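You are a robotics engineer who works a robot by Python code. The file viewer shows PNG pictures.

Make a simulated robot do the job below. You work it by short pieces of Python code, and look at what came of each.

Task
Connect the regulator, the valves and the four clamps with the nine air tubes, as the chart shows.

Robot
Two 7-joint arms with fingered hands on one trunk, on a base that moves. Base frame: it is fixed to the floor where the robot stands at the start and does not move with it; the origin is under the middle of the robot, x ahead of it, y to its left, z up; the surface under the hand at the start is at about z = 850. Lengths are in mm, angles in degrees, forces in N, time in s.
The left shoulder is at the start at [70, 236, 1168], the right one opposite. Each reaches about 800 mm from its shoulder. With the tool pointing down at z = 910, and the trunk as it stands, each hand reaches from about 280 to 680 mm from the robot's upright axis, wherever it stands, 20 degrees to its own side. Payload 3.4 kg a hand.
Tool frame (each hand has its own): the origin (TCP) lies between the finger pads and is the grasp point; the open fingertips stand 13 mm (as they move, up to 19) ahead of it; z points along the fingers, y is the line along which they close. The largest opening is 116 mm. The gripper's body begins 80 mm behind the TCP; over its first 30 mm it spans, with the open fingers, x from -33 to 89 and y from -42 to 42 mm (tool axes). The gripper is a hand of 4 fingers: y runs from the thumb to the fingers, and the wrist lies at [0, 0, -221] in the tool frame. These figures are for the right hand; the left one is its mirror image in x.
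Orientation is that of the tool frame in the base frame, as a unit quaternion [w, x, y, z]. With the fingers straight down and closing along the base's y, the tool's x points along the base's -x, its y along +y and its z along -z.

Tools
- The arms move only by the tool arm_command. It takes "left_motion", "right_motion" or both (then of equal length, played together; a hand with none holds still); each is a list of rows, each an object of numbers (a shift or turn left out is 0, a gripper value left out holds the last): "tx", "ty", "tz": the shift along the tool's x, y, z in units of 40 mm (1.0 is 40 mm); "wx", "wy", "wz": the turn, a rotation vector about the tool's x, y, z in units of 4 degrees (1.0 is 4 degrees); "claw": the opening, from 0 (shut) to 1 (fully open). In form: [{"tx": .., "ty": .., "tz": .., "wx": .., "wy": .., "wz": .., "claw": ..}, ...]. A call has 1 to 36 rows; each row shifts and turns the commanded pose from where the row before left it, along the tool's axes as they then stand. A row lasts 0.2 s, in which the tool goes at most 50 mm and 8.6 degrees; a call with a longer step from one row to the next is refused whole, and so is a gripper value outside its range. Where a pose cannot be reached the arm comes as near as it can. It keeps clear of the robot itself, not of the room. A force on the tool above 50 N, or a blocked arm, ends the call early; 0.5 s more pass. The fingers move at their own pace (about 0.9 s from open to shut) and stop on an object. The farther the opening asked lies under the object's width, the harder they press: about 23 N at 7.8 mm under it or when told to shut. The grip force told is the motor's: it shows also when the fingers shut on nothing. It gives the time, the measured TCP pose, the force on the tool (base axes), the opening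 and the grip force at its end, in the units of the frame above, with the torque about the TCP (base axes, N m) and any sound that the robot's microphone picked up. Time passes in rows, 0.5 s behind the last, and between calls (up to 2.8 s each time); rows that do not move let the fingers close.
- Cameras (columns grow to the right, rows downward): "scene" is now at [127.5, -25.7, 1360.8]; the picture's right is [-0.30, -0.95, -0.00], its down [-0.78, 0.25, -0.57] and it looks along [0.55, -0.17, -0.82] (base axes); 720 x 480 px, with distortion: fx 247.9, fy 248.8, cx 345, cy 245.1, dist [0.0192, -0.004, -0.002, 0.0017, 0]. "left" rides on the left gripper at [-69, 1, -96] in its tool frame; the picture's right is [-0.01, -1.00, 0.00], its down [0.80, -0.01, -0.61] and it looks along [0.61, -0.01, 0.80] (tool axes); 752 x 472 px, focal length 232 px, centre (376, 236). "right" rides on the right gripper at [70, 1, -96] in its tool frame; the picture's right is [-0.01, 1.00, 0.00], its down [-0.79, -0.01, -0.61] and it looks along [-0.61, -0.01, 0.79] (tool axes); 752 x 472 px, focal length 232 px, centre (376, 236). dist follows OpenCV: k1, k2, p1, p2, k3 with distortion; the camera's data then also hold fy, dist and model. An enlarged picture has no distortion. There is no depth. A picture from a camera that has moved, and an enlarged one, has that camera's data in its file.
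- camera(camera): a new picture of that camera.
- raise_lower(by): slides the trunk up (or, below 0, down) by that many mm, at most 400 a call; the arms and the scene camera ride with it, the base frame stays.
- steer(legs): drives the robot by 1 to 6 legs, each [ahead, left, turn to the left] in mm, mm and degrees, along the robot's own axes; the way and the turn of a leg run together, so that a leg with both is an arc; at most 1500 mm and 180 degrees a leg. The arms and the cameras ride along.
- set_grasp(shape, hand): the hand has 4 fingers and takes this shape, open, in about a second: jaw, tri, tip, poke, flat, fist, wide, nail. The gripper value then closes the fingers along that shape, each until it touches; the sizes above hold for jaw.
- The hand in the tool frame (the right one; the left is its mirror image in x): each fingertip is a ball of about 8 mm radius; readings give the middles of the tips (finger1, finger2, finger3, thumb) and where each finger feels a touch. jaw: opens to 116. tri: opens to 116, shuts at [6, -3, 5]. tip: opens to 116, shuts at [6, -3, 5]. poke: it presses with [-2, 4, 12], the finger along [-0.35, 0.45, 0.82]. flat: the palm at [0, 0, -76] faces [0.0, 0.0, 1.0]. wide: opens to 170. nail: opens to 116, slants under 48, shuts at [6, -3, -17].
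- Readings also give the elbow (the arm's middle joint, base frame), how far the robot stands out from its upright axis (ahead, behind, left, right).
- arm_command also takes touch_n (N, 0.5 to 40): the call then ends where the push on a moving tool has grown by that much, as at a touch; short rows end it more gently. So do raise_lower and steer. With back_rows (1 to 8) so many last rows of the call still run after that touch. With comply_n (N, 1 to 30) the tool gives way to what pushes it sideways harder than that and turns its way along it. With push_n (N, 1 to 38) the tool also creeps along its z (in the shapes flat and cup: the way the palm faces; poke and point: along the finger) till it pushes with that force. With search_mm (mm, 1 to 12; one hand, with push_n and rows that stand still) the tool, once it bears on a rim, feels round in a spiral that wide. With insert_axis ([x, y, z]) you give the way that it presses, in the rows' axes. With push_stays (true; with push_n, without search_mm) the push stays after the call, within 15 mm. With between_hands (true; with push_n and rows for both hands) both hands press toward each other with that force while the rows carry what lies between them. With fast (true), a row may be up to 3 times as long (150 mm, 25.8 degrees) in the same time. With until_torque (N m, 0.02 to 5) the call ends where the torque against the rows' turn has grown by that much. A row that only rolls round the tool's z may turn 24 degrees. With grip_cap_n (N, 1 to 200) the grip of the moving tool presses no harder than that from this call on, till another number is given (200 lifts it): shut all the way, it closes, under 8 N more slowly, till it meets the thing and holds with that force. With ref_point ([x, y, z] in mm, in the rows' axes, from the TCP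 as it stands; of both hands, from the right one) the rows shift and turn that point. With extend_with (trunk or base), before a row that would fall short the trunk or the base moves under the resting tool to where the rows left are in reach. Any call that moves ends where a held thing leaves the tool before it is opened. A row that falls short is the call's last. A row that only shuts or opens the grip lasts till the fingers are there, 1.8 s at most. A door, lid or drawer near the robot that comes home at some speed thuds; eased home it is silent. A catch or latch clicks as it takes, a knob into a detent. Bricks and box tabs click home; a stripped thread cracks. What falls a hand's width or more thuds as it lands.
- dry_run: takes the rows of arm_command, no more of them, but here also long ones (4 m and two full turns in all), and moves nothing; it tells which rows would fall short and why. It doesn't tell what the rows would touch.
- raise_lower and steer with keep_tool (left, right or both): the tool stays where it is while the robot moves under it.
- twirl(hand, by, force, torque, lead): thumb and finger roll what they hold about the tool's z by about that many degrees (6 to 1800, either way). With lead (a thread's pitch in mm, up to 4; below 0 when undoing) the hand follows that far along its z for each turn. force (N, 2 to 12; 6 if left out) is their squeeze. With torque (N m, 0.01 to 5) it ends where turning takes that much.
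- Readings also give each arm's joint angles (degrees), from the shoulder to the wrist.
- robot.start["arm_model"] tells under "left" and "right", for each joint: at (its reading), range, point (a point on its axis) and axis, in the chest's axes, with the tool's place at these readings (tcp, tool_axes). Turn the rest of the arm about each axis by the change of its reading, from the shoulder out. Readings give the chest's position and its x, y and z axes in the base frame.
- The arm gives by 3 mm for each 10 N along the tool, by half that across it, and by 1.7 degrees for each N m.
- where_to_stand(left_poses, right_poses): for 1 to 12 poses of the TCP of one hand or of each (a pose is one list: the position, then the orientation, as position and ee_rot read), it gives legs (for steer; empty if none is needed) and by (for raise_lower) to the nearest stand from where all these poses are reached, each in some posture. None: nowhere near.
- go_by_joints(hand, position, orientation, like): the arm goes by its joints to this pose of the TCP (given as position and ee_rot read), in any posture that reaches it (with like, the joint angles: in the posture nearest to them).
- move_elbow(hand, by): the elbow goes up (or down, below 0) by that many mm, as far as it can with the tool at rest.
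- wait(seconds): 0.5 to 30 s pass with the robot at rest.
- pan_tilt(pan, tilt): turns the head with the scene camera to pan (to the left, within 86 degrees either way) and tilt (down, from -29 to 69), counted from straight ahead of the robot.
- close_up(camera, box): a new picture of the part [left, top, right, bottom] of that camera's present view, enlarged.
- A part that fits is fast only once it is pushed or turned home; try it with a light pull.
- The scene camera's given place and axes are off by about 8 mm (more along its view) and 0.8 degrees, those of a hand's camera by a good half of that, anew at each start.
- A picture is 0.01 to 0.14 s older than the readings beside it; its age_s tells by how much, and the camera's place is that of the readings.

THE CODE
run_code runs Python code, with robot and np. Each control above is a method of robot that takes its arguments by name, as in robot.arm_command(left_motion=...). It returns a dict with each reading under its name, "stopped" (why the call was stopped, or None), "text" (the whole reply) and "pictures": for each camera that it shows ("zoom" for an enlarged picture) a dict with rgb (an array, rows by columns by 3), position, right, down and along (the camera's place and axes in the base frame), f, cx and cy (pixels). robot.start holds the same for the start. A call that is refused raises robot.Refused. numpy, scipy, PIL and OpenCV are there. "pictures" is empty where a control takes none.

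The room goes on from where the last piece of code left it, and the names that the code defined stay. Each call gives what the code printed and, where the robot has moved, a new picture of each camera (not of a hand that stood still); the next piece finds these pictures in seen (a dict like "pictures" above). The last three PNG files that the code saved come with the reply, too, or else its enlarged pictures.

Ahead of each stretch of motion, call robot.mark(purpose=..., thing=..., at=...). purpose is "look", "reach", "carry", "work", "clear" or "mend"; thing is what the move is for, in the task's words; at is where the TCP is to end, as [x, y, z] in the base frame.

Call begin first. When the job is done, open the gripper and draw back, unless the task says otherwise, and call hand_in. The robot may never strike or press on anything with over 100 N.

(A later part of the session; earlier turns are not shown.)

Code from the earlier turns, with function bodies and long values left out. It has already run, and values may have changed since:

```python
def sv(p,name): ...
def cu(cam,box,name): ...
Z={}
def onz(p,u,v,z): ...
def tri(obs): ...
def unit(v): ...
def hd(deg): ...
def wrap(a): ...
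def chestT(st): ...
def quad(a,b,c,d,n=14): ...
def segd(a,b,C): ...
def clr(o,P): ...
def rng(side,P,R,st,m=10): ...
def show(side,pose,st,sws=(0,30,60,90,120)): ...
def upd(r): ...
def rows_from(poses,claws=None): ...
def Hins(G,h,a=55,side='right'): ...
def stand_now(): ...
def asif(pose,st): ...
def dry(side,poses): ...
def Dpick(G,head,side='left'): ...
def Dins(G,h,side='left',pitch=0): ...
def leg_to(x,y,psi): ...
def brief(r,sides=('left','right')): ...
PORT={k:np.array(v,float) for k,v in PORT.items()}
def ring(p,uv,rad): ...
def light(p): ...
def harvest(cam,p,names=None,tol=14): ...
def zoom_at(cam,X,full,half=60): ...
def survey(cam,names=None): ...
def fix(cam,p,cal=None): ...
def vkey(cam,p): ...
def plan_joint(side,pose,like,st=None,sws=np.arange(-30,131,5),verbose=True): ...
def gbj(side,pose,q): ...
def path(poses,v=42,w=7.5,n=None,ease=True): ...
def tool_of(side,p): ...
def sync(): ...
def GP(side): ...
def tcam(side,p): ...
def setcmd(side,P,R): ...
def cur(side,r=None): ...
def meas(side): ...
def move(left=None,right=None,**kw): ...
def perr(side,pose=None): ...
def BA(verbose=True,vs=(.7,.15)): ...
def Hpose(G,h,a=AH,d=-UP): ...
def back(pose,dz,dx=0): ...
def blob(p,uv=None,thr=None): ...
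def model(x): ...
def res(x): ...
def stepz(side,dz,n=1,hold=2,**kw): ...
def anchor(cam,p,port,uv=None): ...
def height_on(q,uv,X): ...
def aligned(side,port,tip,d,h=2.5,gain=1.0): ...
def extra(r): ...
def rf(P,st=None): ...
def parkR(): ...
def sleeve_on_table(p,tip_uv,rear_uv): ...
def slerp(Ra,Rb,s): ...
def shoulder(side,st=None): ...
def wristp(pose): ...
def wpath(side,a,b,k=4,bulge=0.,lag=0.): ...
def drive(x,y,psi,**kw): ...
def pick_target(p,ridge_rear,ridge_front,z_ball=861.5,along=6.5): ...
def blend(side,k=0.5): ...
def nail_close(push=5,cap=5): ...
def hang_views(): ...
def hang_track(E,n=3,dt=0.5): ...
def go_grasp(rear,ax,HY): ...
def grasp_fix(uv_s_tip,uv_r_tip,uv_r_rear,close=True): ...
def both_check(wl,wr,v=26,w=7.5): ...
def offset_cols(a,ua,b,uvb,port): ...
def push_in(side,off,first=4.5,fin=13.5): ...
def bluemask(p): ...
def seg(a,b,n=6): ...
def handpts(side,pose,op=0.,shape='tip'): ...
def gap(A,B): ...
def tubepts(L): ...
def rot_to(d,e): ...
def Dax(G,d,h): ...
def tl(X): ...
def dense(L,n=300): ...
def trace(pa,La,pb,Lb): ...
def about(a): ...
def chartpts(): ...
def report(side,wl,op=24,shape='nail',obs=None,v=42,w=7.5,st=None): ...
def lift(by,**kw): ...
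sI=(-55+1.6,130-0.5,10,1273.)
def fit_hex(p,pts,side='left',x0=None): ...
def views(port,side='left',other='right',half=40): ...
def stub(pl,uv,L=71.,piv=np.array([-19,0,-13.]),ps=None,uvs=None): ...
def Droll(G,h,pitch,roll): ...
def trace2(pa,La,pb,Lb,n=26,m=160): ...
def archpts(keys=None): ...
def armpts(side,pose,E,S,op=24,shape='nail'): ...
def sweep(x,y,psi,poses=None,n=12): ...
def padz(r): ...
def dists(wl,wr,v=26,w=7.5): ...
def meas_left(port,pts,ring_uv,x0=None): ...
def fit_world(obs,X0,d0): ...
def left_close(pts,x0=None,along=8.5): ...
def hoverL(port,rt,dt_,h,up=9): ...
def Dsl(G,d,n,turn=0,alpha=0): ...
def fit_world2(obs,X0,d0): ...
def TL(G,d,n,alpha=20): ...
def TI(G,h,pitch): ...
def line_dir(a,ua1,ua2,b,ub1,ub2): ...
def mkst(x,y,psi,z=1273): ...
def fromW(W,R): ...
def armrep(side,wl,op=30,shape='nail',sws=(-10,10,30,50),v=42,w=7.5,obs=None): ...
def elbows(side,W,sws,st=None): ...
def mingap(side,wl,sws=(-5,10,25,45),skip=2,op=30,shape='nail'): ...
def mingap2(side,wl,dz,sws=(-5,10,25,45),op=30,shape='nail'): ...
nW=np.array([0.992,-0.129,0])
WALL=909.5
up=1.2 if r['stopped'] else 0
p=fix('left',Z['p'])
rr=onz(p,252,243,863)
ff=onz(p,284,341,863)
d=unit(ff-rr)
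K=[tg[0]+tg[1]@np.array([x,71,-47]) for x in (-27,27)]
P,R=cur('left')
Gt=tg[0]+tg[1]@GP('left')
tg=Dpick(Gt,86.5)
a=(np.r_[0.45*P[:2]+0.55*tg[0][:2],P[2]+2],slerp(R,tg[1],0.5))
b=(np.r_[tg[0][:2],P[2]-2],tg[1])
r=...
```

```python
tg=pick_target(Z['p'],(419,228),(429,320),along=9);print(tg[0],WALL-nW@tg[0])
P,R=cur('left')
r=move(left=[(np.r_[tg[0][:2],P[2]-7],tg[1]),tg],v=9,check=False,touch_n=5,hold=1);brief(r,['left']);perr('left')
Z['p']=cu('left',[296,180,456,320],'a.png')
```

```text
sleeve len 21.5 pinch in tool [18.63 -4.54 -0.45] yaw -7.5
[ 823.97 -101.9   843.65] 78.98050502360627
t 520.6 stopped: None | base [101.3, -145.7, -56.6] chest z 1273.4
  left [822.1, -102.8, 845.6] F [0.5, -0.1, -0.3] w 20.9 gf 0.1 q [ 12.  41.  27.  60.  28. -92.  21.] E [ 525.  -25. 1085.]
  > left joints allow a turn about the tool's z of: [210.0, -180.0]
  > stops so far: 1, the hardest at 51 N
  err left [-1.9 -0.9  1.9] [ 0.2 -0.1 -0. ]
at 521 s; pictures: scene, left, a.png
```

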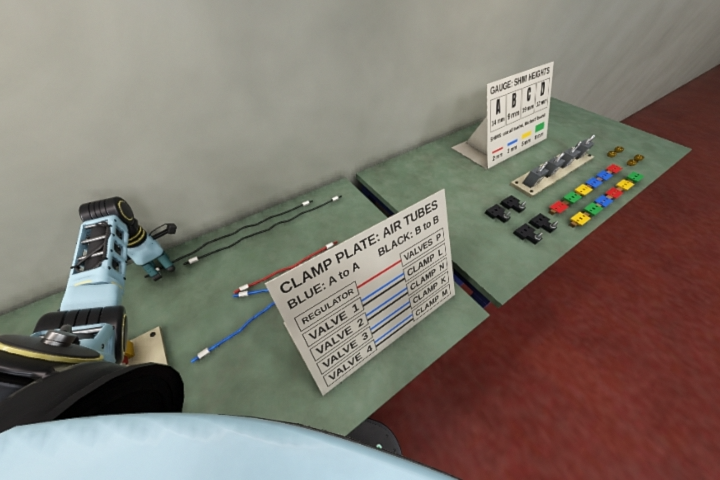

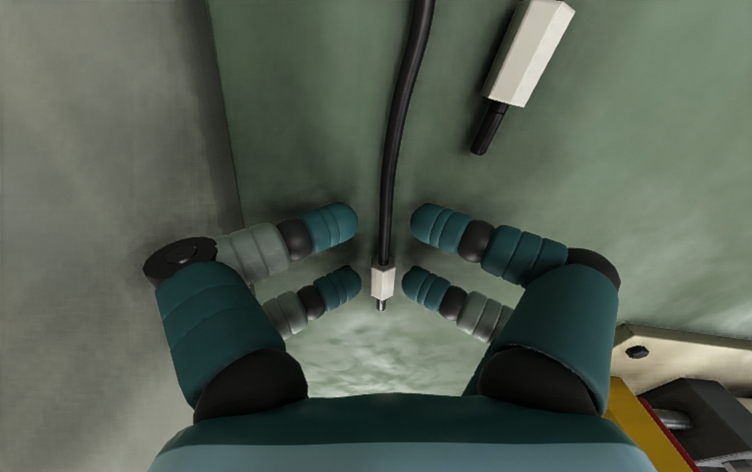

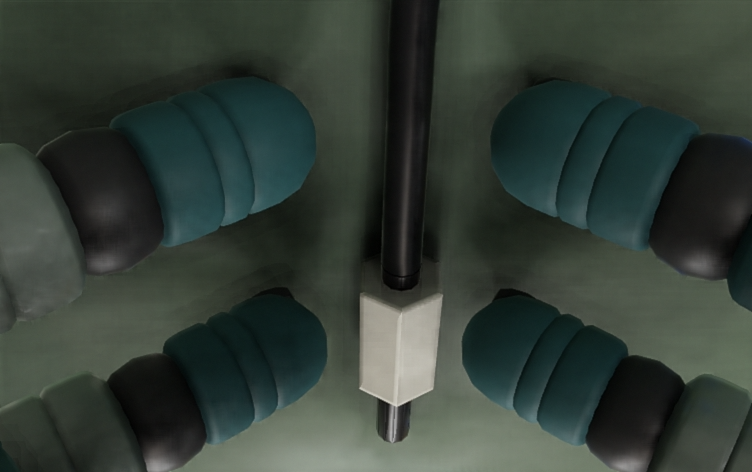

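```python
r=nail_close()
```

```text
press [821.6, -102.7, 841.2] [0.7, 1.4, 5.9]
 shut [821.9, -101.9, 841.6] [-0.58, 0.31, 5.22] 4.7 [[18.2, 12.2, -18.4], [19.3, -11.5, -17.5]] [[-19.8, 4.9, -7.9], [17.9, 7.4, -14.8], [19.4, -6.9, -15.5], [-19.1, -4.1, -7.8]]
 lift [822.8, -102.6, 863.5] 5.1 [[18.2, 12.2, -18.4], [19.3, -11.5, -17.5]] [None, [18.7, 6.1, -15.2], [18.8, -6.3, -15.5], None]
at 525 s; pictures: scene, left, a.png, b.png
```

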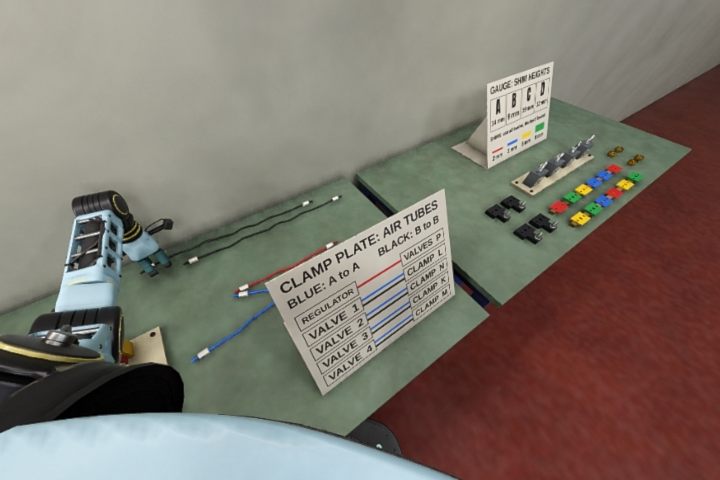

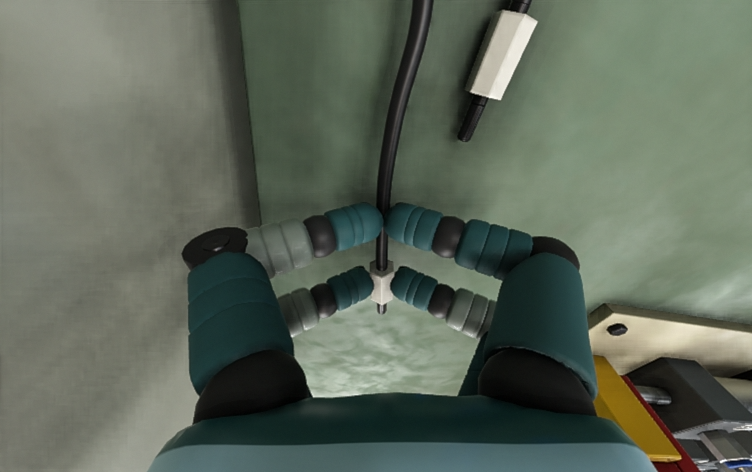

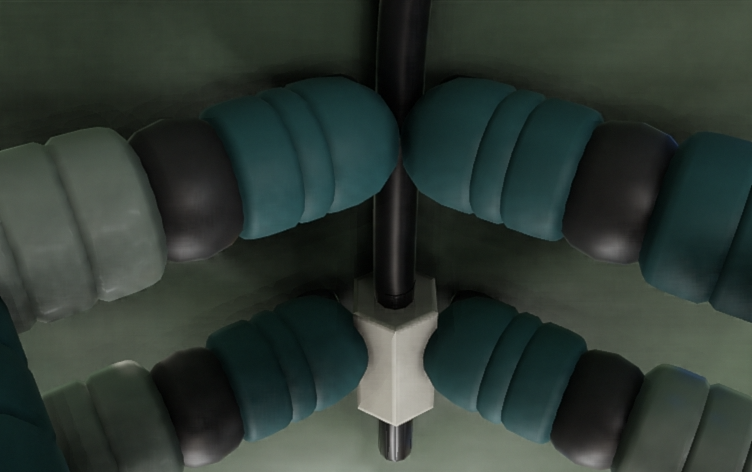

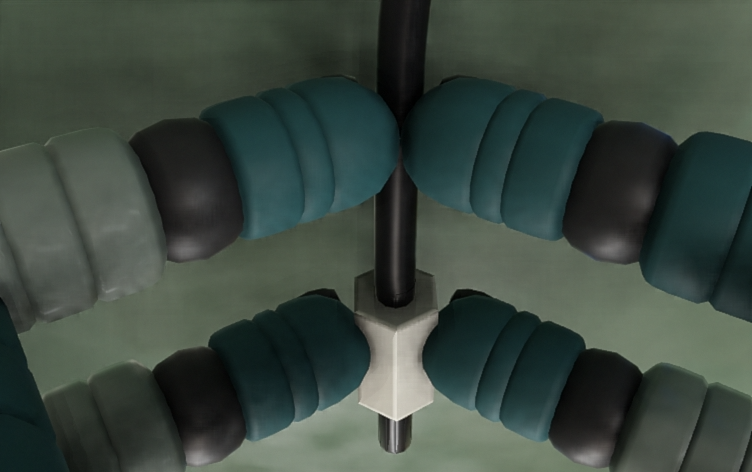

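```python
fin=asif(Dins([450,205,1540],-19,pitch=10),sI);print(fin[0],fin[1][:,2],wristp(fin))
wl=[Dins([790,-110,1000],-86,pitch=78),Dins([745,-190,1230],-78,pitch=50),Dins([660,-360,1470],-75,pitch=22),fin]
g,ws=mingap('left',wl,sws=(0,15,30,50,70),op=10);print(len(g),g.min(0).round(),g.argmin(0),ws.min().round(),ws.max().round())
print('wall',min((WALL-(handpts('left',p,25,'nail')[0]@nW+handpts('left',p,25,'nail')[1]).max()) for p in path([cur('left')]+wl)))
move(left=wl,v=32,w=6,dryonly=True)
```

```text
[ 370.37 -598.19 1555.61] [ 0.08 -0.98 -0.17] [ 353.64 -380.7  1594.07]
28 [114. 116. 125. 146. 174.] [24 26 27 27 27] 404.0 524.0
wall 6.552289409969262
35 rows; every row is in reach
left fingertips at the last pose, as now bent (base frame): [[374.0, -584.0, 1576.0], [377.0, -576.0, 1539.0], [353.0, -578.0, 1539.0], [358.0, -585.0, 1576.0]]
at 525 s; pictures: scene
```

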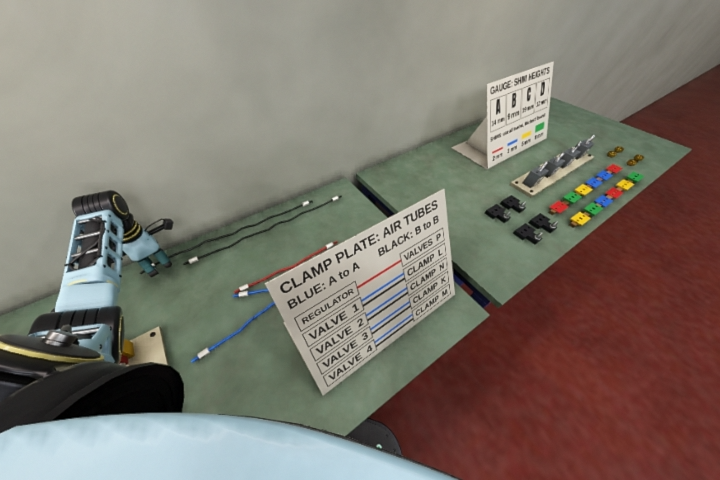

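```python
wl=[Dins([805,-105,1000],-88,pitch=78),Dins([780,-190,1230],-82,pitch=50),Dins([680,-360,1470],-77,pitch=22),fin]
print('wall',[round(WALL-(handpts('left',p,25,'nail')[0]@nW+handpts('left',p,25,'nail')[1]).max()) for p in path([cur('left')]+wl)])
robot.mark(purpose="carry",thing="black tube for valve 2 port B and clamp N port B",at=[float(x) for x in fin[0].round()])
r=move(left=wl,v=33,w=6);brief(r,['left'])
sweep(-53,128,9.4)
```

```text
wall [7, 10, 15, 20, 24, 27, 29, 31, 33, 35, 39, 45, 51, 59, 69, 79, 92, 108, 127, 149, 174, 201, 230, 260, 291, 323, 355, 388, 403]
t 532.9 stopped: None | base [101.2, -145.7, -56.6] chest z 1273.7
  left [366.7, -595.9, 1555.1] F [-0.9, -0.1, -0.5] w 1.1 gf 4.7 q [104.  13. -42.  92.  47. -83. 128.] E [ 509. -265. 1359.]
  > left_touch: [-, [17.9, 4.4, -14.8], [18.1, -4.9, -15.3], -]
  > left joints allow a turn about the tool's z of: [310.0, -70.0]
  > stops so far: 1, the hardest at 51 N
left chart 164.0 loops 156.0 lowest 1216.0
right chart 205.0 loops 337.0 lowest 1216.0
at 533 s; pictures: scene, left
```

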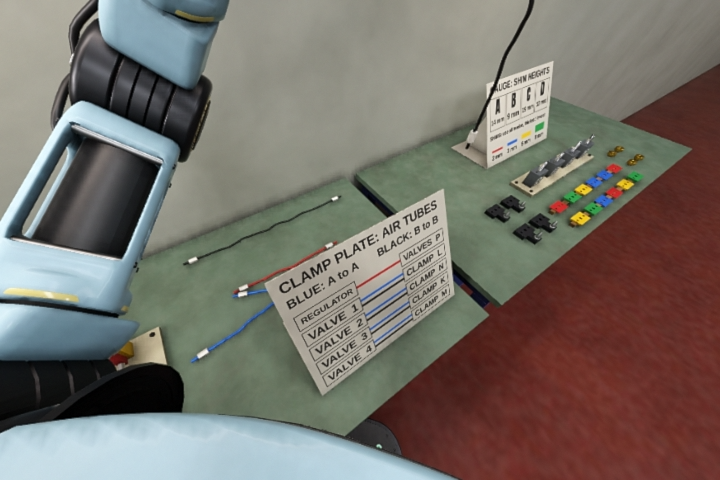

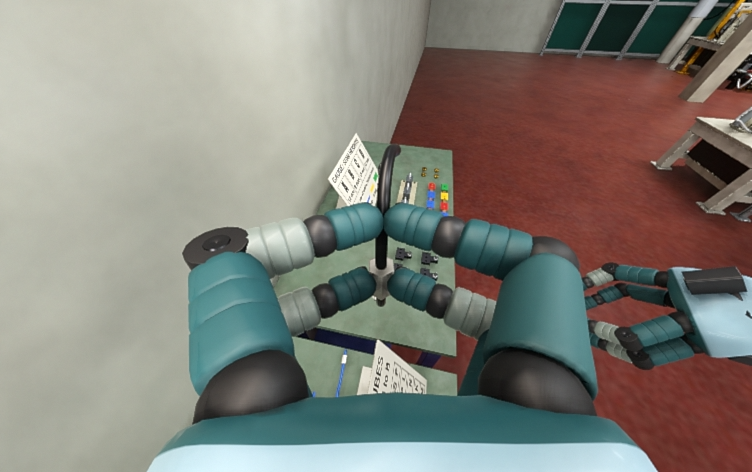

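```python
r=drive(-53,128,9.6);brief(r)
E=np.array([586,163,1207.]);HY=44
pg=Hpose(E-85*hd(HY)+[0,0,45],HY)
robot.mark(purpose="reach",thing="free end of the black tube",at=[float(x) for x in Hpose(E,HY)[0].round()])
r=move(right=[pg],v=30);brief(r,['right'])
hang_track(E,n=1)
```

```text
t 539.3 stopped: None | base [-60.7, 129.5, 10.0] chest z 1273.8
  left [461.3, 195.6, 1555.9] F [0.9, 0.1, -0.4] w 1.1 gf 4.7 q [104.  13. -42.  92.  47. -83. 128.] E [ 215.  459. 1361.]
  right [421.0, -82.7, 1349.0] F [0.4, -0.2, -0.4] w 33.0 gf 0.1 q [ 82.  77. -32. 113. 106. -94. -82.] E [ 176. -342. 1288.]
  > left_touch: [-, [18.0, 5.2, -15.1], [17.3, -5.6, -14.5], -]
  > stops so far: 1, the hardest at 51 N
t 542.6 stopped: None | base [-60.7, 129.5, 10.0] chest z 1273.4
  right [530.9, 111.9, 1267.0] F [-0.6, -0.3, 0.3] w 33.0 gf 0.1 q [ 83.  41. -52. 100.  75. -85. -70.] E [ 300. -213. 1263.]
  > left_touch: [-, [17.5, 5.4, -15.5], [18.0, -5.2, -14.7], -]
  > right joints allow a turn about the tool's z of: [260.0, -100.0]
  > stops so far: 1, the hardest at 51 N
542.6 [410. 324.]
at 543 s; pictures: scene, right, left, a.png, b.png
```

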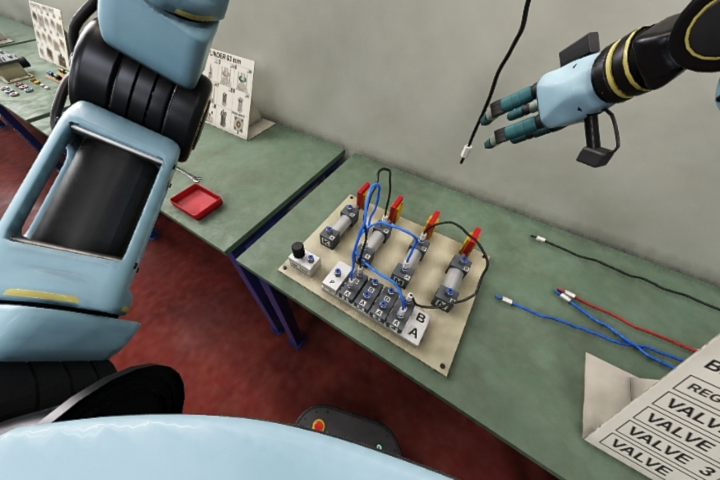

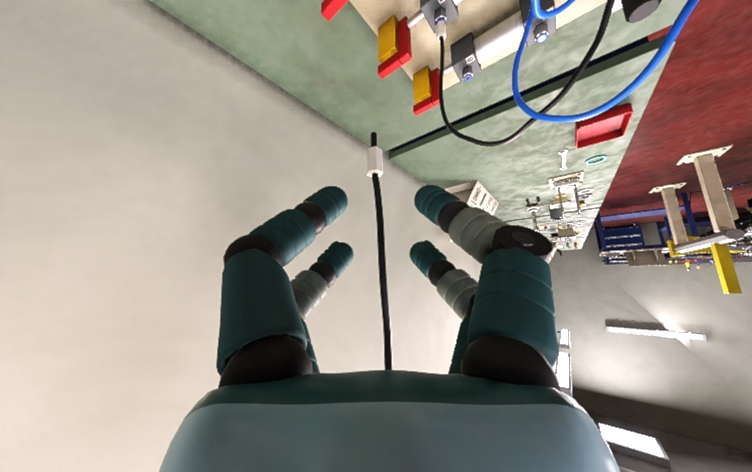

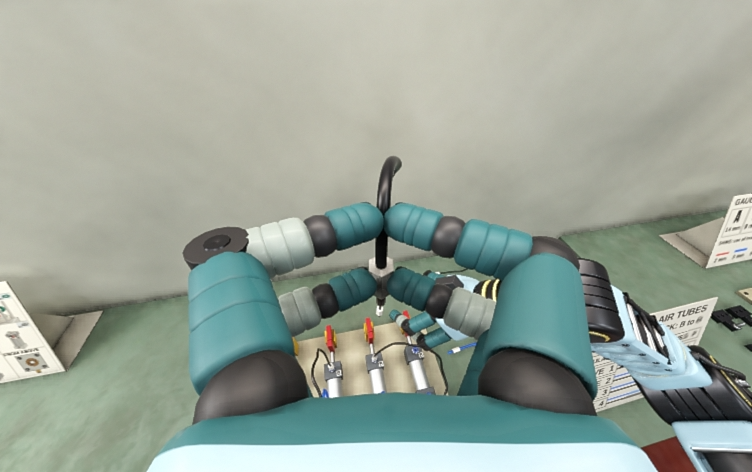

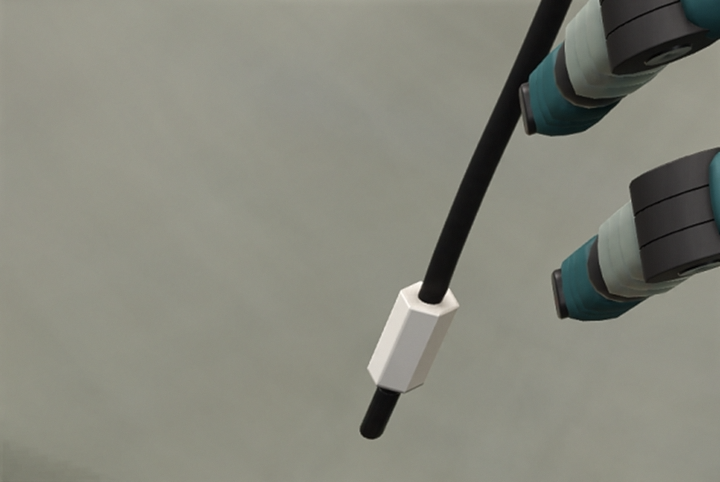

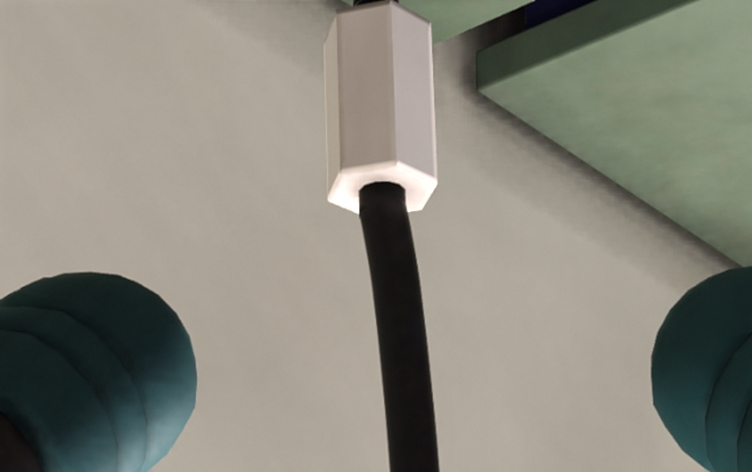

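```python
print(tri([(fix('scene',Z['h1']),432,298),(fix('right',Z['h2']),382,188)]))
E=np.array([560,140,1205.])
upd(robot.wait(seconds=1.5))
hang_track(E,n=3,dt=0.5)
```

```text
(array([ 571.98,  148.6 , 1204.59]), [0.13, 0.13])
544.1 [341. 248.]
544.6 [342. 249.]
545.1 [343. 250.]
at 545 s; pictures: scene, a.png, b.png
```

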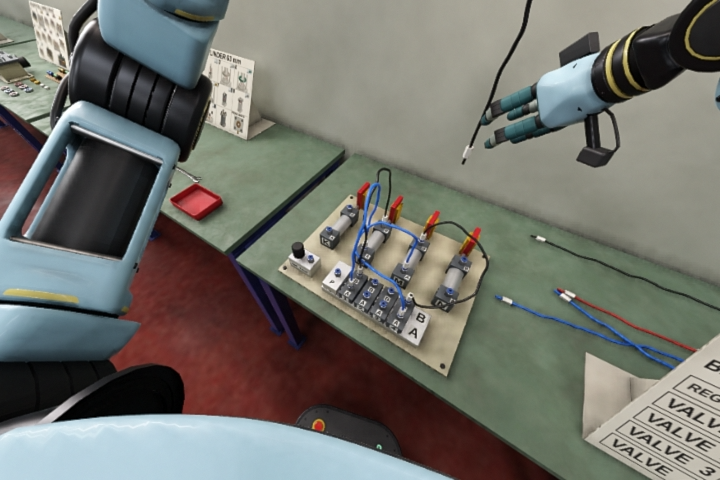

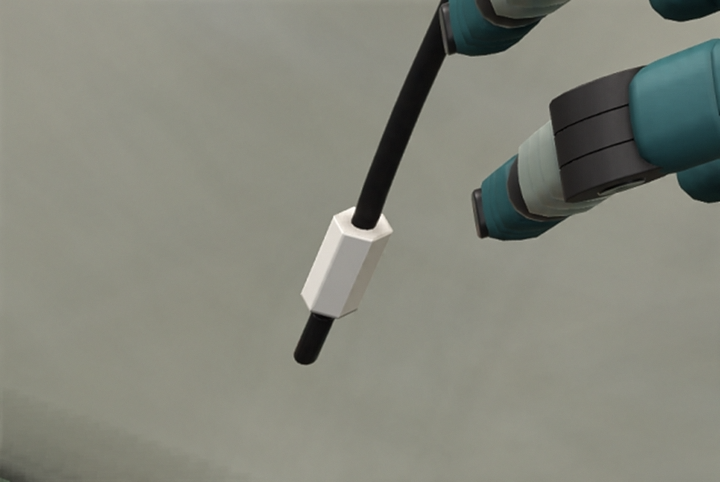

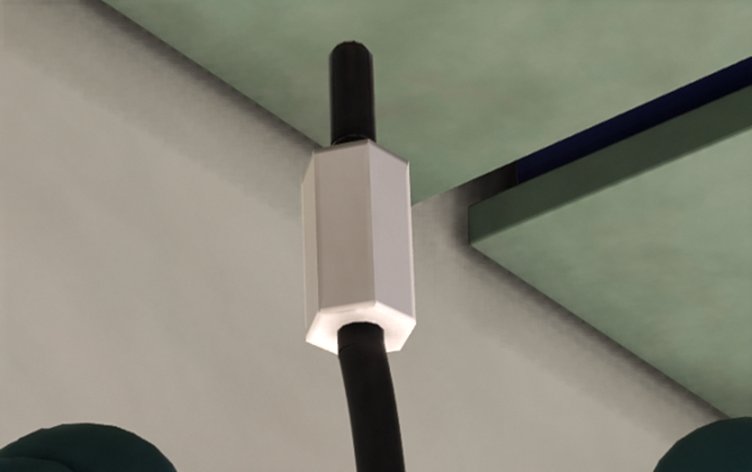

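```python
A,B=fix('scene',Z['h1']),fix('right',Z['h2'])
rear,e1=tri([(A,364,224),(B,360,329)]);tip,e2=tri([(A,305,356),(B,351,50)]);ax=unit(tip-rear);print(rear,e1,tip,e2,np.linalg.norm(tip-rear),ax)
go_grasp(rear,ax,HY)
```

```text
[ 571.45  145.6  1204.18] [0.23, 0.23] [ 572.55  145.48 1166.2 ] [0.18, 0.18] 37.998446423752235 [ 0.03 -0.   -1.  ]
t 546.6 stopped: None | base [-60.7, 129.5, 10.0] chest z 1274.2
  right [580.2, 151.3, 1210.4] F [0.3, 0.6, -1.1] w 33.0 gf 0.1 q [ 80.  33. -58.  89.  68. -76. -74.] E [ 313. -181. 1247.]
  > left_touch: [-, [17.5, 4.8, -15.4], [18.2, -4.9, -14.8], -]
  > right joints allow a turn about the tool's z of: [290.0, -100.0]
  > stops so far: 1, the hardest at 51 N
  err right [-0.3 -0.5 -2.8] [-0.1  0.2  0. ]
at 547 s; pictures: scene, right, a.png, b.png
```

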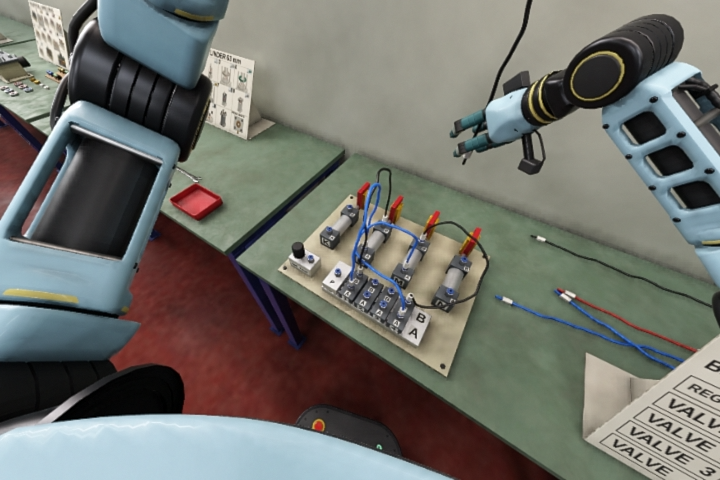

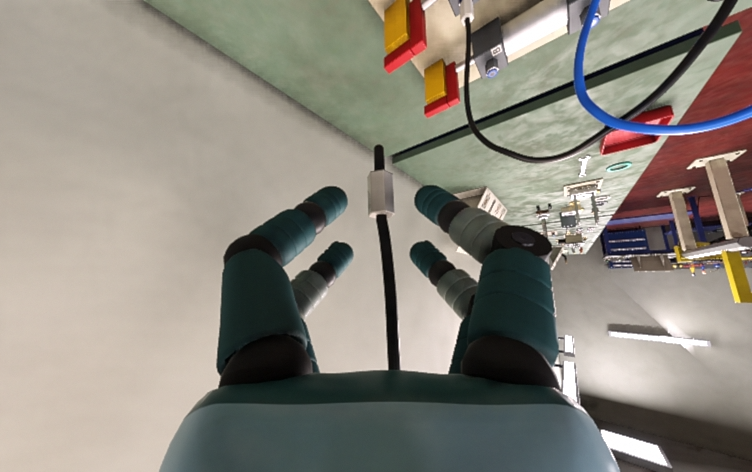

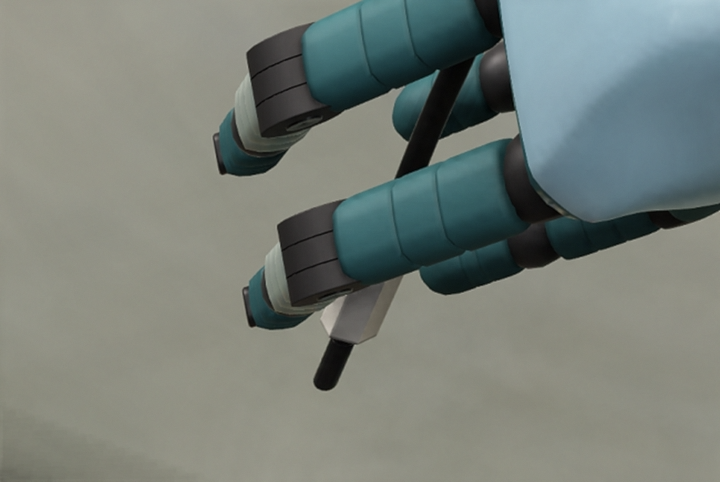

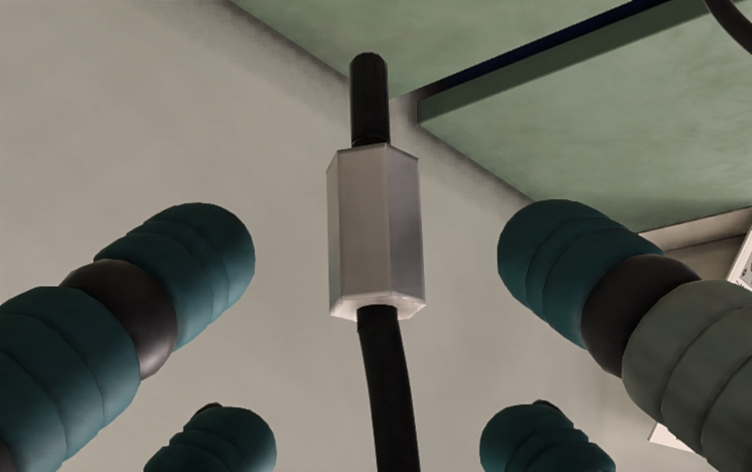

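```python
grasp_fix((325,382),(369,60),(377,308))
```

```text
ahead by size 0.1 by two views 0.9 [0.39, 0.39]
rear at -7.4 shift [ 0.26 -0.36  0.6 ]
4.8 6.7 [[18.1, 9.8, 3.8], None, None, [19.5, -3.3, 3.6]]
t 549.8 stopped: None | base [-60.7, 129.5, 10.0] chest z 1274.2
  right [581.1, 152.3, 1211.8] F [0.3, 0.3, 0.6] w 4.3 gf 23.0 q [ 80.  33. -58.  89.  68. -76. -74.] E [ 312. -176. 1248.]
  > left_touch: [-, [17.7, 5.3, -15.0], [17.9, -5.0, -15.9], -]
  > right_touch: [[18.0, 9.6, 4.6], -, -, [19.6, -3.2, 2.7]]
  > right joints allow a turn about the tool's z of: [290.0, -100.0]
  > stops so far: 1, the hardest at 51 N
at 550 s; pictures: scene, right, a.png, b.png
```

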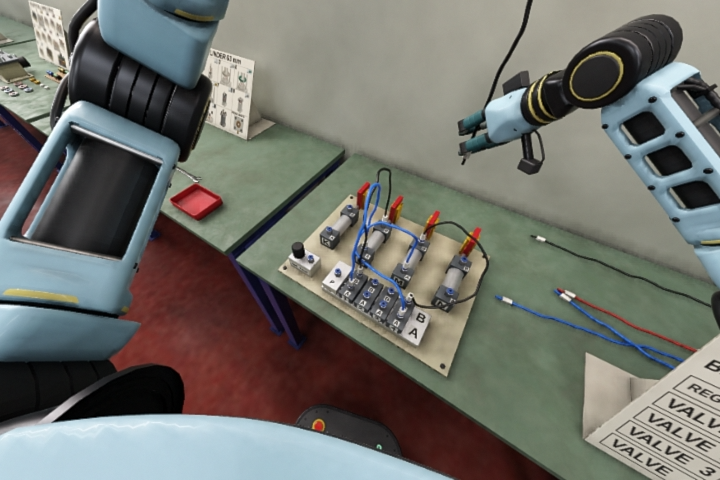

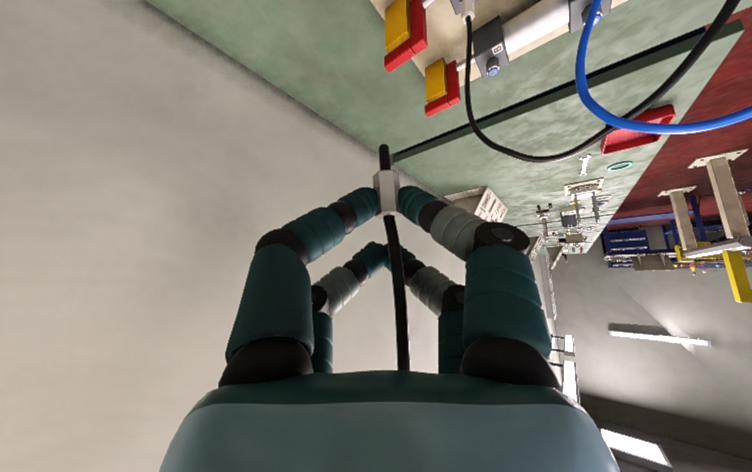

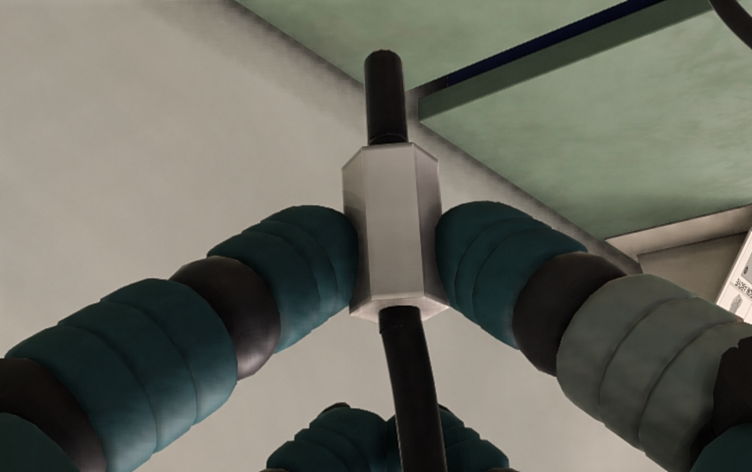

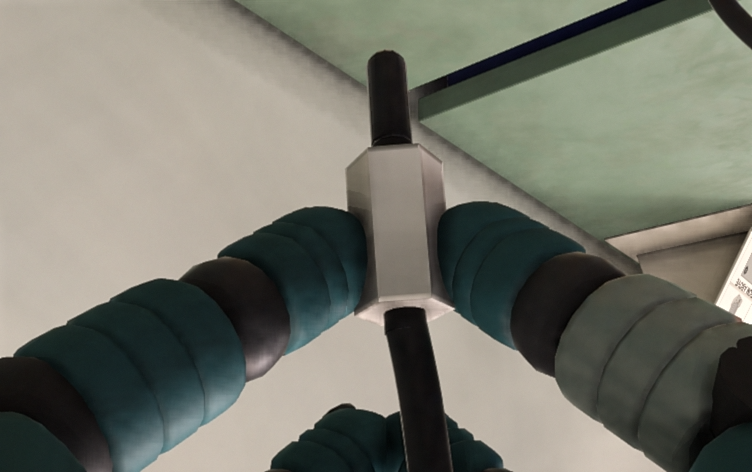

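```python
wl=[Dins([410,210,1400],-27,pitch=8),Dins([420,182,1215],-33,pitch=0)]
wr=[Hpose([610,60,1300],48),Hpose([575,60,1410],52)]
dists(wl,wr,v=22,w=6);both_check(wl,wr)
move(left=wl,right=wr,v=22,w=6,dryonly=True)
S=shoulder('left');print([int(np.linalg.norm(wristp(p)-S)) for p in path([cur('left')]+wl,22,6)])
S=shoulder('right');print([int(np.linalg.norm(wristp(p)-S)) for p in path([cur('right')]+wr,22,6)])
```

```text
[(372, -67), (362, -64), (344, -59), (328, -54), (313, -48), (300, -41), (288, -35), (276, -27), (264, -20), (253, -11), (245, -2), (241, 6), (241, 15), (246, 24), (256, 33), (269, 41), (277, 44)]
ends apart max 373 hands apart min 141
16 rows; every row is in reach
left fingertips at the last pose, as now bent (base frame): [[425.0, 189.0, 1252.0], [425.0, 191.0, 1214.0], [415.0, 174.0, 1214.0], [416.0, 175.0, 1252.0]]
right fingertips at the last pose, as now bent (base frame): [[563.0, 68.0, 1410.0], [587.0, 85.0, 1436.0], [594.0, 80.0, 1436.0], [580.0, 54.0, 1411.0]]
[440, 428, 408, 387, 368, 350, 334, 321, 308, 297, 289, 283, 280, 280, 282, 288, 291]
[454, 458, 466, 473, 481, 490, 500, 510, 519, 526, 531, 536, 540, 541]
at 550 s; pictures: scene
```

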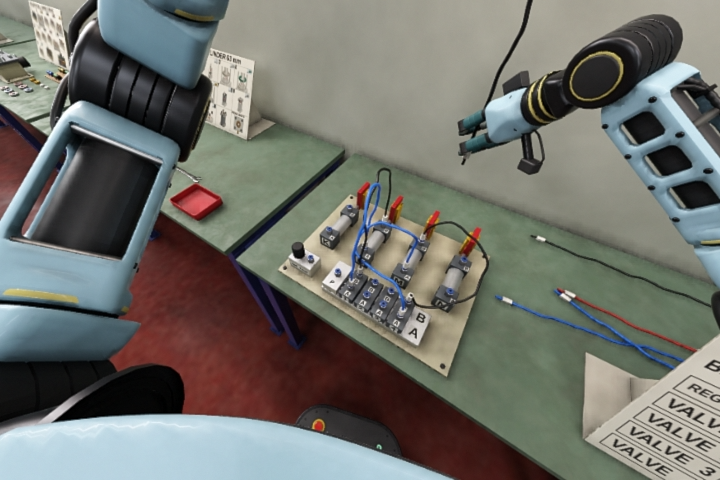

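```python
robot.mark(purpose="carry",thing="black tube, hung from the right hand for a firm left grip",at=[float(x) for x in wl[-1][0].round()])
r=move(left=wl,right=wr,v=22,w=6,hold=1);brief(r)
```

```text
t 554.1 stopped: None | base [-60.7, 129.5, 10.0] chest z 1272.9
  left [435.4, 172.7, 1231.8] F [0.3, 0.1, 0.1] w 1.4 gf 4.8 q [ 42.  35. -53. 131.   7. -42. 137.] E [ 114.  538. 1110.]
  right [582.3, 69.0, 1424.4] F [-0.6, -0.6, -0.1] w 3.8 gf 22.9 q [ 107.   26.  -48.   54.   82.  -98. -100.] E [ 301. -149. 1367.]
  > left_touch: [-, [19.1, 4.8, -15.0], [17.6, -4.5, -15.3], -]
  > right_touch: [[17.8, 10.2, 4.2], -, -, [18.8, -2.8, 3.6]]
  > left joints allow a turn about the tool's z of: [360.0, -90.0]
  > right joints allow a turn about the tool's z of: [270.0, -70.0]
  > stops so far: 1, the hardest at 51 N
at 554 s; pictures: scene, right, left
```

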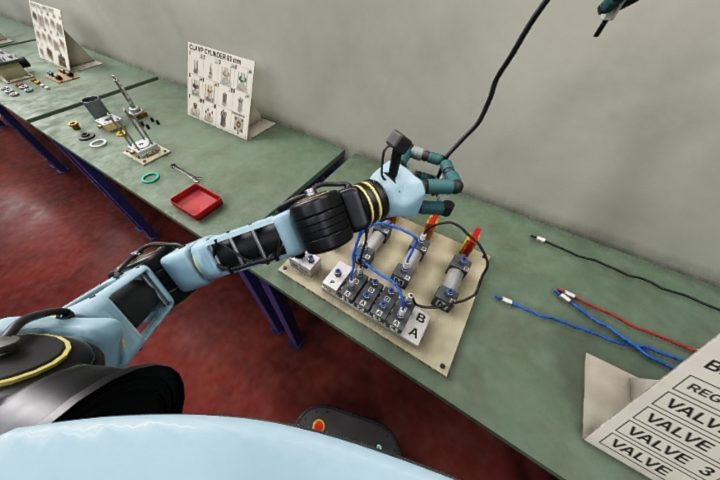

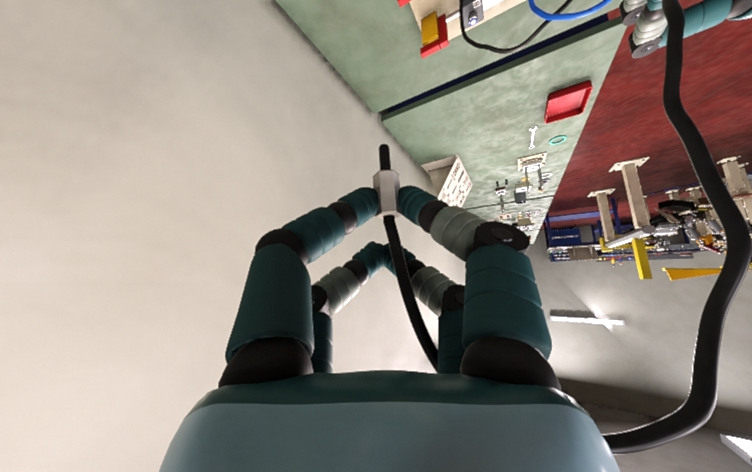

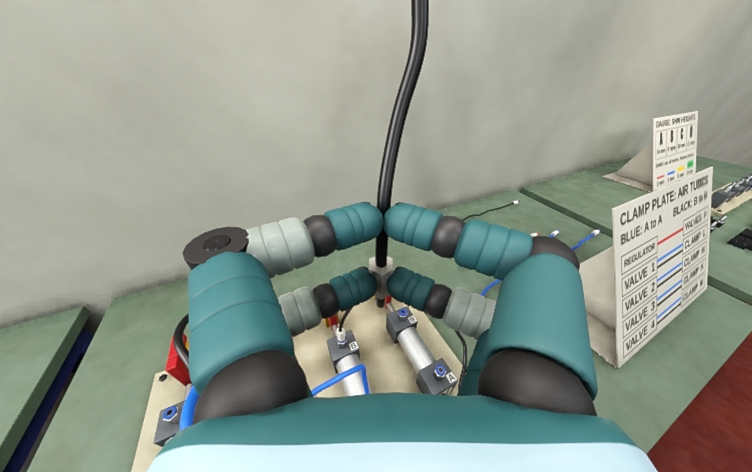

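```python
robot.mark(purpose="reach",thing="hanging end of the black tube, for a firm grip",at=[float(x) for x in cur('left')[0].round()])
r=upd(robot.set_grasp(shape='tip',hand='left'))
r=upd(robot.wait(seconds=1.5))
fl=robot.camera(camera='left')['pictures']['left'];sv(fl,'a.png')
```

```text
at 557 s; pictures: scene, left, a.png
```

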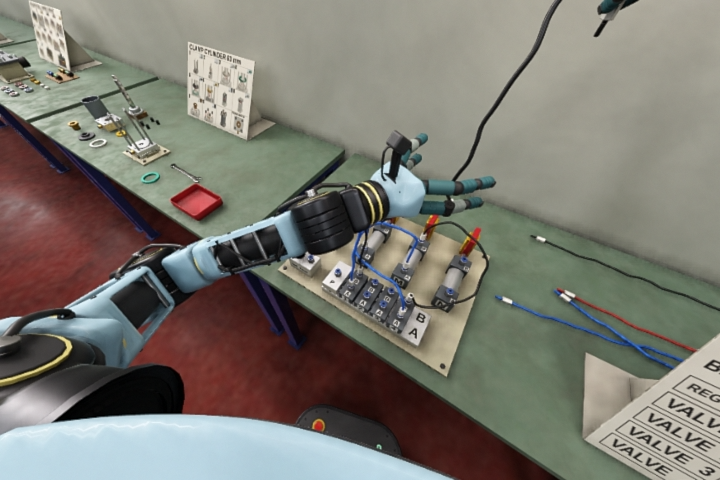

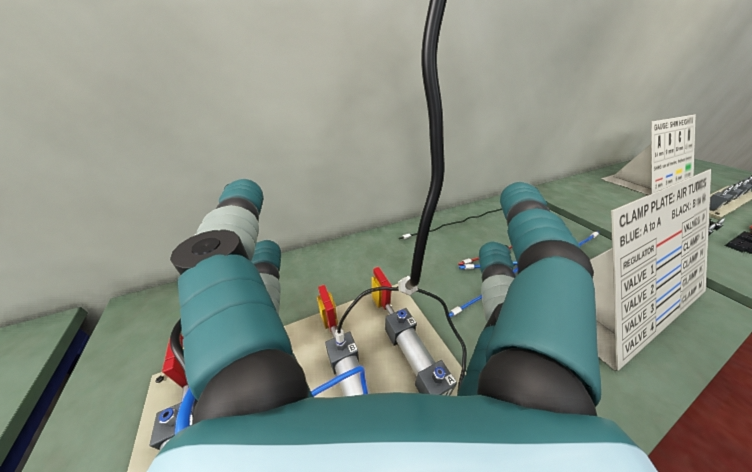

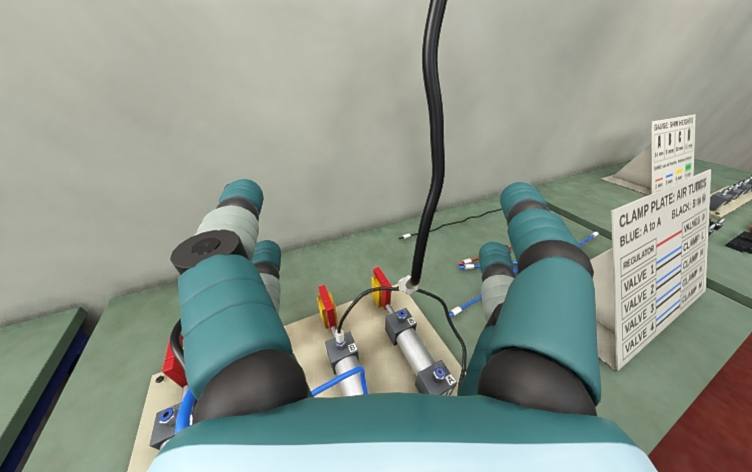

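```python
Z['l']=cu('left',[380,262,436,302],'a.png')
Z['s']=cu('scene',[425,160,485,215],'b.png')
fr=robot.camera(camera='right')['pictures']['right'];sv(fr,'c.png')
```

```text
at 561 s; pictures: a.png, b.png, c.png
```

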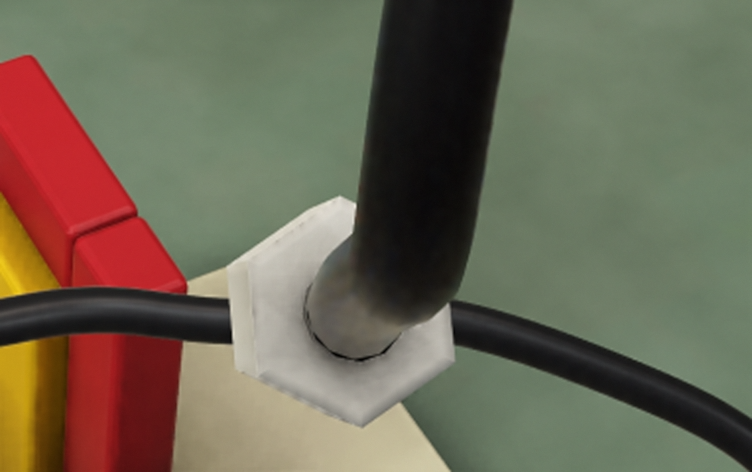

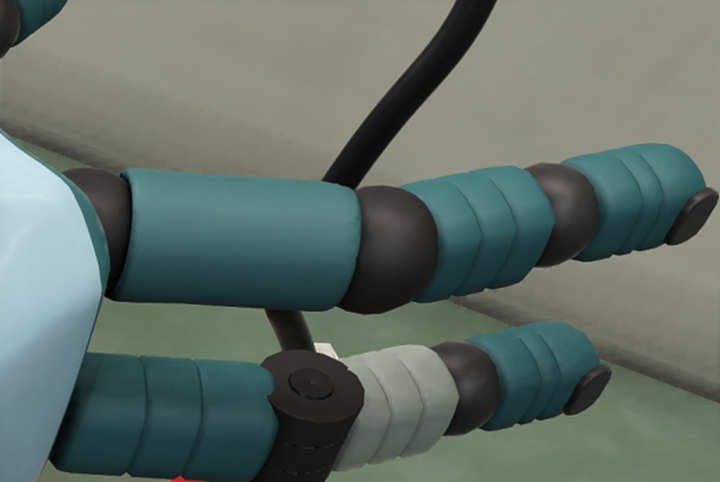

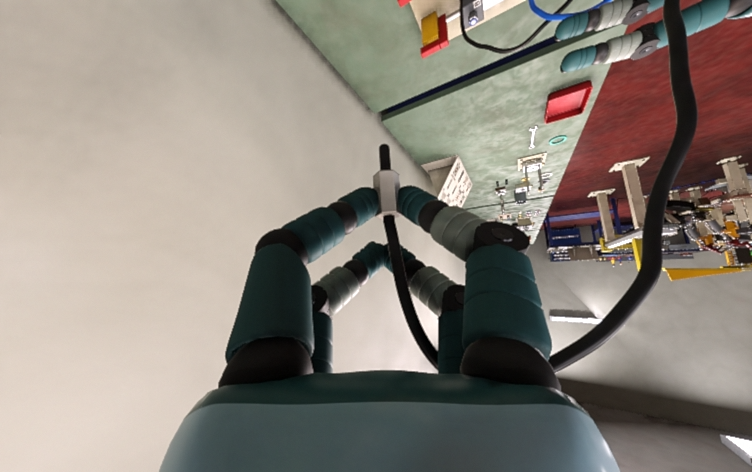

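```python
A=fix('left',Z['l']);B=fix('scene',Z['s'])
pts=[(0,0,362,427),(0,1,455,361),(0,-1,257,371),(0,-2,247,262),(0,3,340,196),(22,-1,234,371),(22,-2,226,267)]
print(tri([(A,351,311),(B,304,362)]))
X,d,cs=fit_world2([(A,)+p for p in pts],[450,145,1180],[0.6,-0.3,-0.75])
for k in range(6):
    n=-unit(cs[k]+cs[(k+1)%6]);g=TL(X+8.5*d,d,n,25);z=g[1][:,2];print(k,n.round(2),'tool az',np.degrees(np.arctan2(z[1],z[0])).round(),'pitch down',np.degrees(-np.arcsin(z[2])).round(),'roll',np.degrees(np.arcsin(g[1][2,1])).round())
```

```text
(array([ 436.67,  149.75, 1173.08]), [0.64, 0.64])
rear [ 437.4  149.2 1171.1] dir [ 0.51 -0.37 -0.78] tilt 39.2 az -36.0 rms 1.4
0 [0.85 0.12 0.51] tool az -3.0 pitch down -8.0 roll -22.0
1 [ 0.51  0.86 -0.07] tool az 42.0 pitch down 23.0 roll -39.0
2 [-0.34  0.74 -0.58] tool az 100.0 pitch down 59.0 roll -15.0
3 [-0.85 -0.12 -0.51] tool az -155.0 pitch down 52.0 roll 22.0
4 [-0.51 -0.86  0.07] tool az -105.0 pitch down 15.0 roll 39.0
5 [ 0.34 -0.74  0.58] tool az -58.0 pitch down -11.0 roll 15.0
at 561 s; pictures: none, as the robot has not moved
```

```python
XR=0.5*(X+np.array([436.7,149.7,1173.]));dX=d
n0=-unit(cs[0]+cs[1]);n5=-unit(cs[5]+cs[0])
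for f in (0,0.15,0.25):
    n=unit((1-f)*n0+f*n5);g=TL(XR+8.5*dX,dX,n,25);P,R=cur('left')
    pre=(g[0]-28*g[1][:,2]+[0,0,8],slerp(R,g[1],0.8))
    print(f,g[0].round(),g[1][:,2].round(2),'loops',gap(handpts('left',g,36),archpts()).round(),np.linalg.norm(wristp(g)-shoulder('left')).round());show('left',g,stand_now(),(0,30,50))
    move(left=[pre,g],dryonly=True,v=20)
    hv=TI(PORT['2B']+[0,0,38],15,25);m=TI([335,215,1040],10,20)
    move(left=[pre,g,m,hv,(hv[0]-[0,0,32],hv[1])],dryonly=True,v=26)
```

```text
0 [ 434.  154. 1182.] [ 0.99 -0.05  0.13] loops 79.0 343.0
    0 [  4.  -4. -50. 119. -60. -44. 158.] E [  12.  337. 1004.] clr 90
    0 [  4.  -4. -50. 119. 120.  44. -22.] E [  12.  337. 1004.] clr 90
    30 [ 26.  10. -65. 119. 127.  64.  -5.] E [  95.  419. 1033.] clr 119
    50 [ 44.  16. -78. 119. 135.  77.   6.] E [ 149.  454. 1081.] clr 167
7 rows; every row is in reach
left fingertips at the last pose, as now bent (base frame): [[444.0, 222.0, 1175.0], [448.0, 207.0, 1140.0], [435.0, 86.0, 1189.0], [432.0, 100.0, 1224.0]]
18 rows; every row is in reach
left fingertips at the last pose, as now bent (base frame): [[375.0, 301.0, 965.0], [359.0, 297.0, 930.0], [394.0, 170.0, 930.0], [409.0, 174.0, 964.0]]
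0.15 [ 434.  153. 1182.] [ 0.97 -0.17  0.18] loops 77.0 335.0
    0 [  1.  -2. -46. 121. -52. -33. 150.] E [   2.  349. 1001.] clr 87
    0 [  1.  -2. -46. 121. 128.  33. -30.] E [   2.  349. 1001.] clr 87
    30 [ 23.  15. -61. 121. 129.  53.  -8.] E [  81.  437. 1030.] clr 116
    50 [ 41.  21. -76. 121. 133.  66.   5.] E [ 134.  476. 1078.] clr 164
7 rows; every row is in reach
left fingertips at the last pose, as now bent (base frame): [[452.0, 220.0, 1180.0], [456.0, 208.0, 1145.0], [428.0, 85.0, 1184.0], [423.0, 98.0, 1220.0]]
18 rows; every row is in reach
left fingertips at the last pose, as now bent (base frame): [[375.0, 301.0, 965.0], [359.0, 297.0, 930.0], [393.0, 170.0, 930.0], [409.0, 174.0, 964.0]]
0.25 [ 434.  153. 1182.] [ 0.95 -0.26  0.2 ] loops 76.0 331.0
    0 [  0.  -0. -43. 122. -41. -26. 139.] E [  -4.  356. 1000.] clr 86
    0 [  0.  -0. -43. 122. 139.  26. -41.] E [  -4.  356. 1000.] clr 86
    30 [ 21.  17. -58. 122. -50. -45. 169.] E [  70.  449. 1029.] clr 115
    30 [ 21.  17. -58. 122. 130.  45. -11.] E [  70.  449. 1029.] clr 115
    50 [ 39.  25. -73. 122. 132.  57.   4.] E [ 122.  490. 1077.] clr 163
6 rows; every row is in reach
left fingertips at the last pose, as now bent (base frame): [[457.0, 218.0, 1185.0], [462.0, 207.0, 1149.0], [422.0, 85.0, 1181.0], [418.0, 96.0, 1217.0]]
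17 rows; every row is in reach
left fingertips at the last pose, as now bent (base frame): [[375.0, 301.0, 965.0], [359.0, 297.0, 930.0], [394.0, 170.0, 930.0], [409.0, 174.0, 965.0]]
at 565 s; pictures: scene
```

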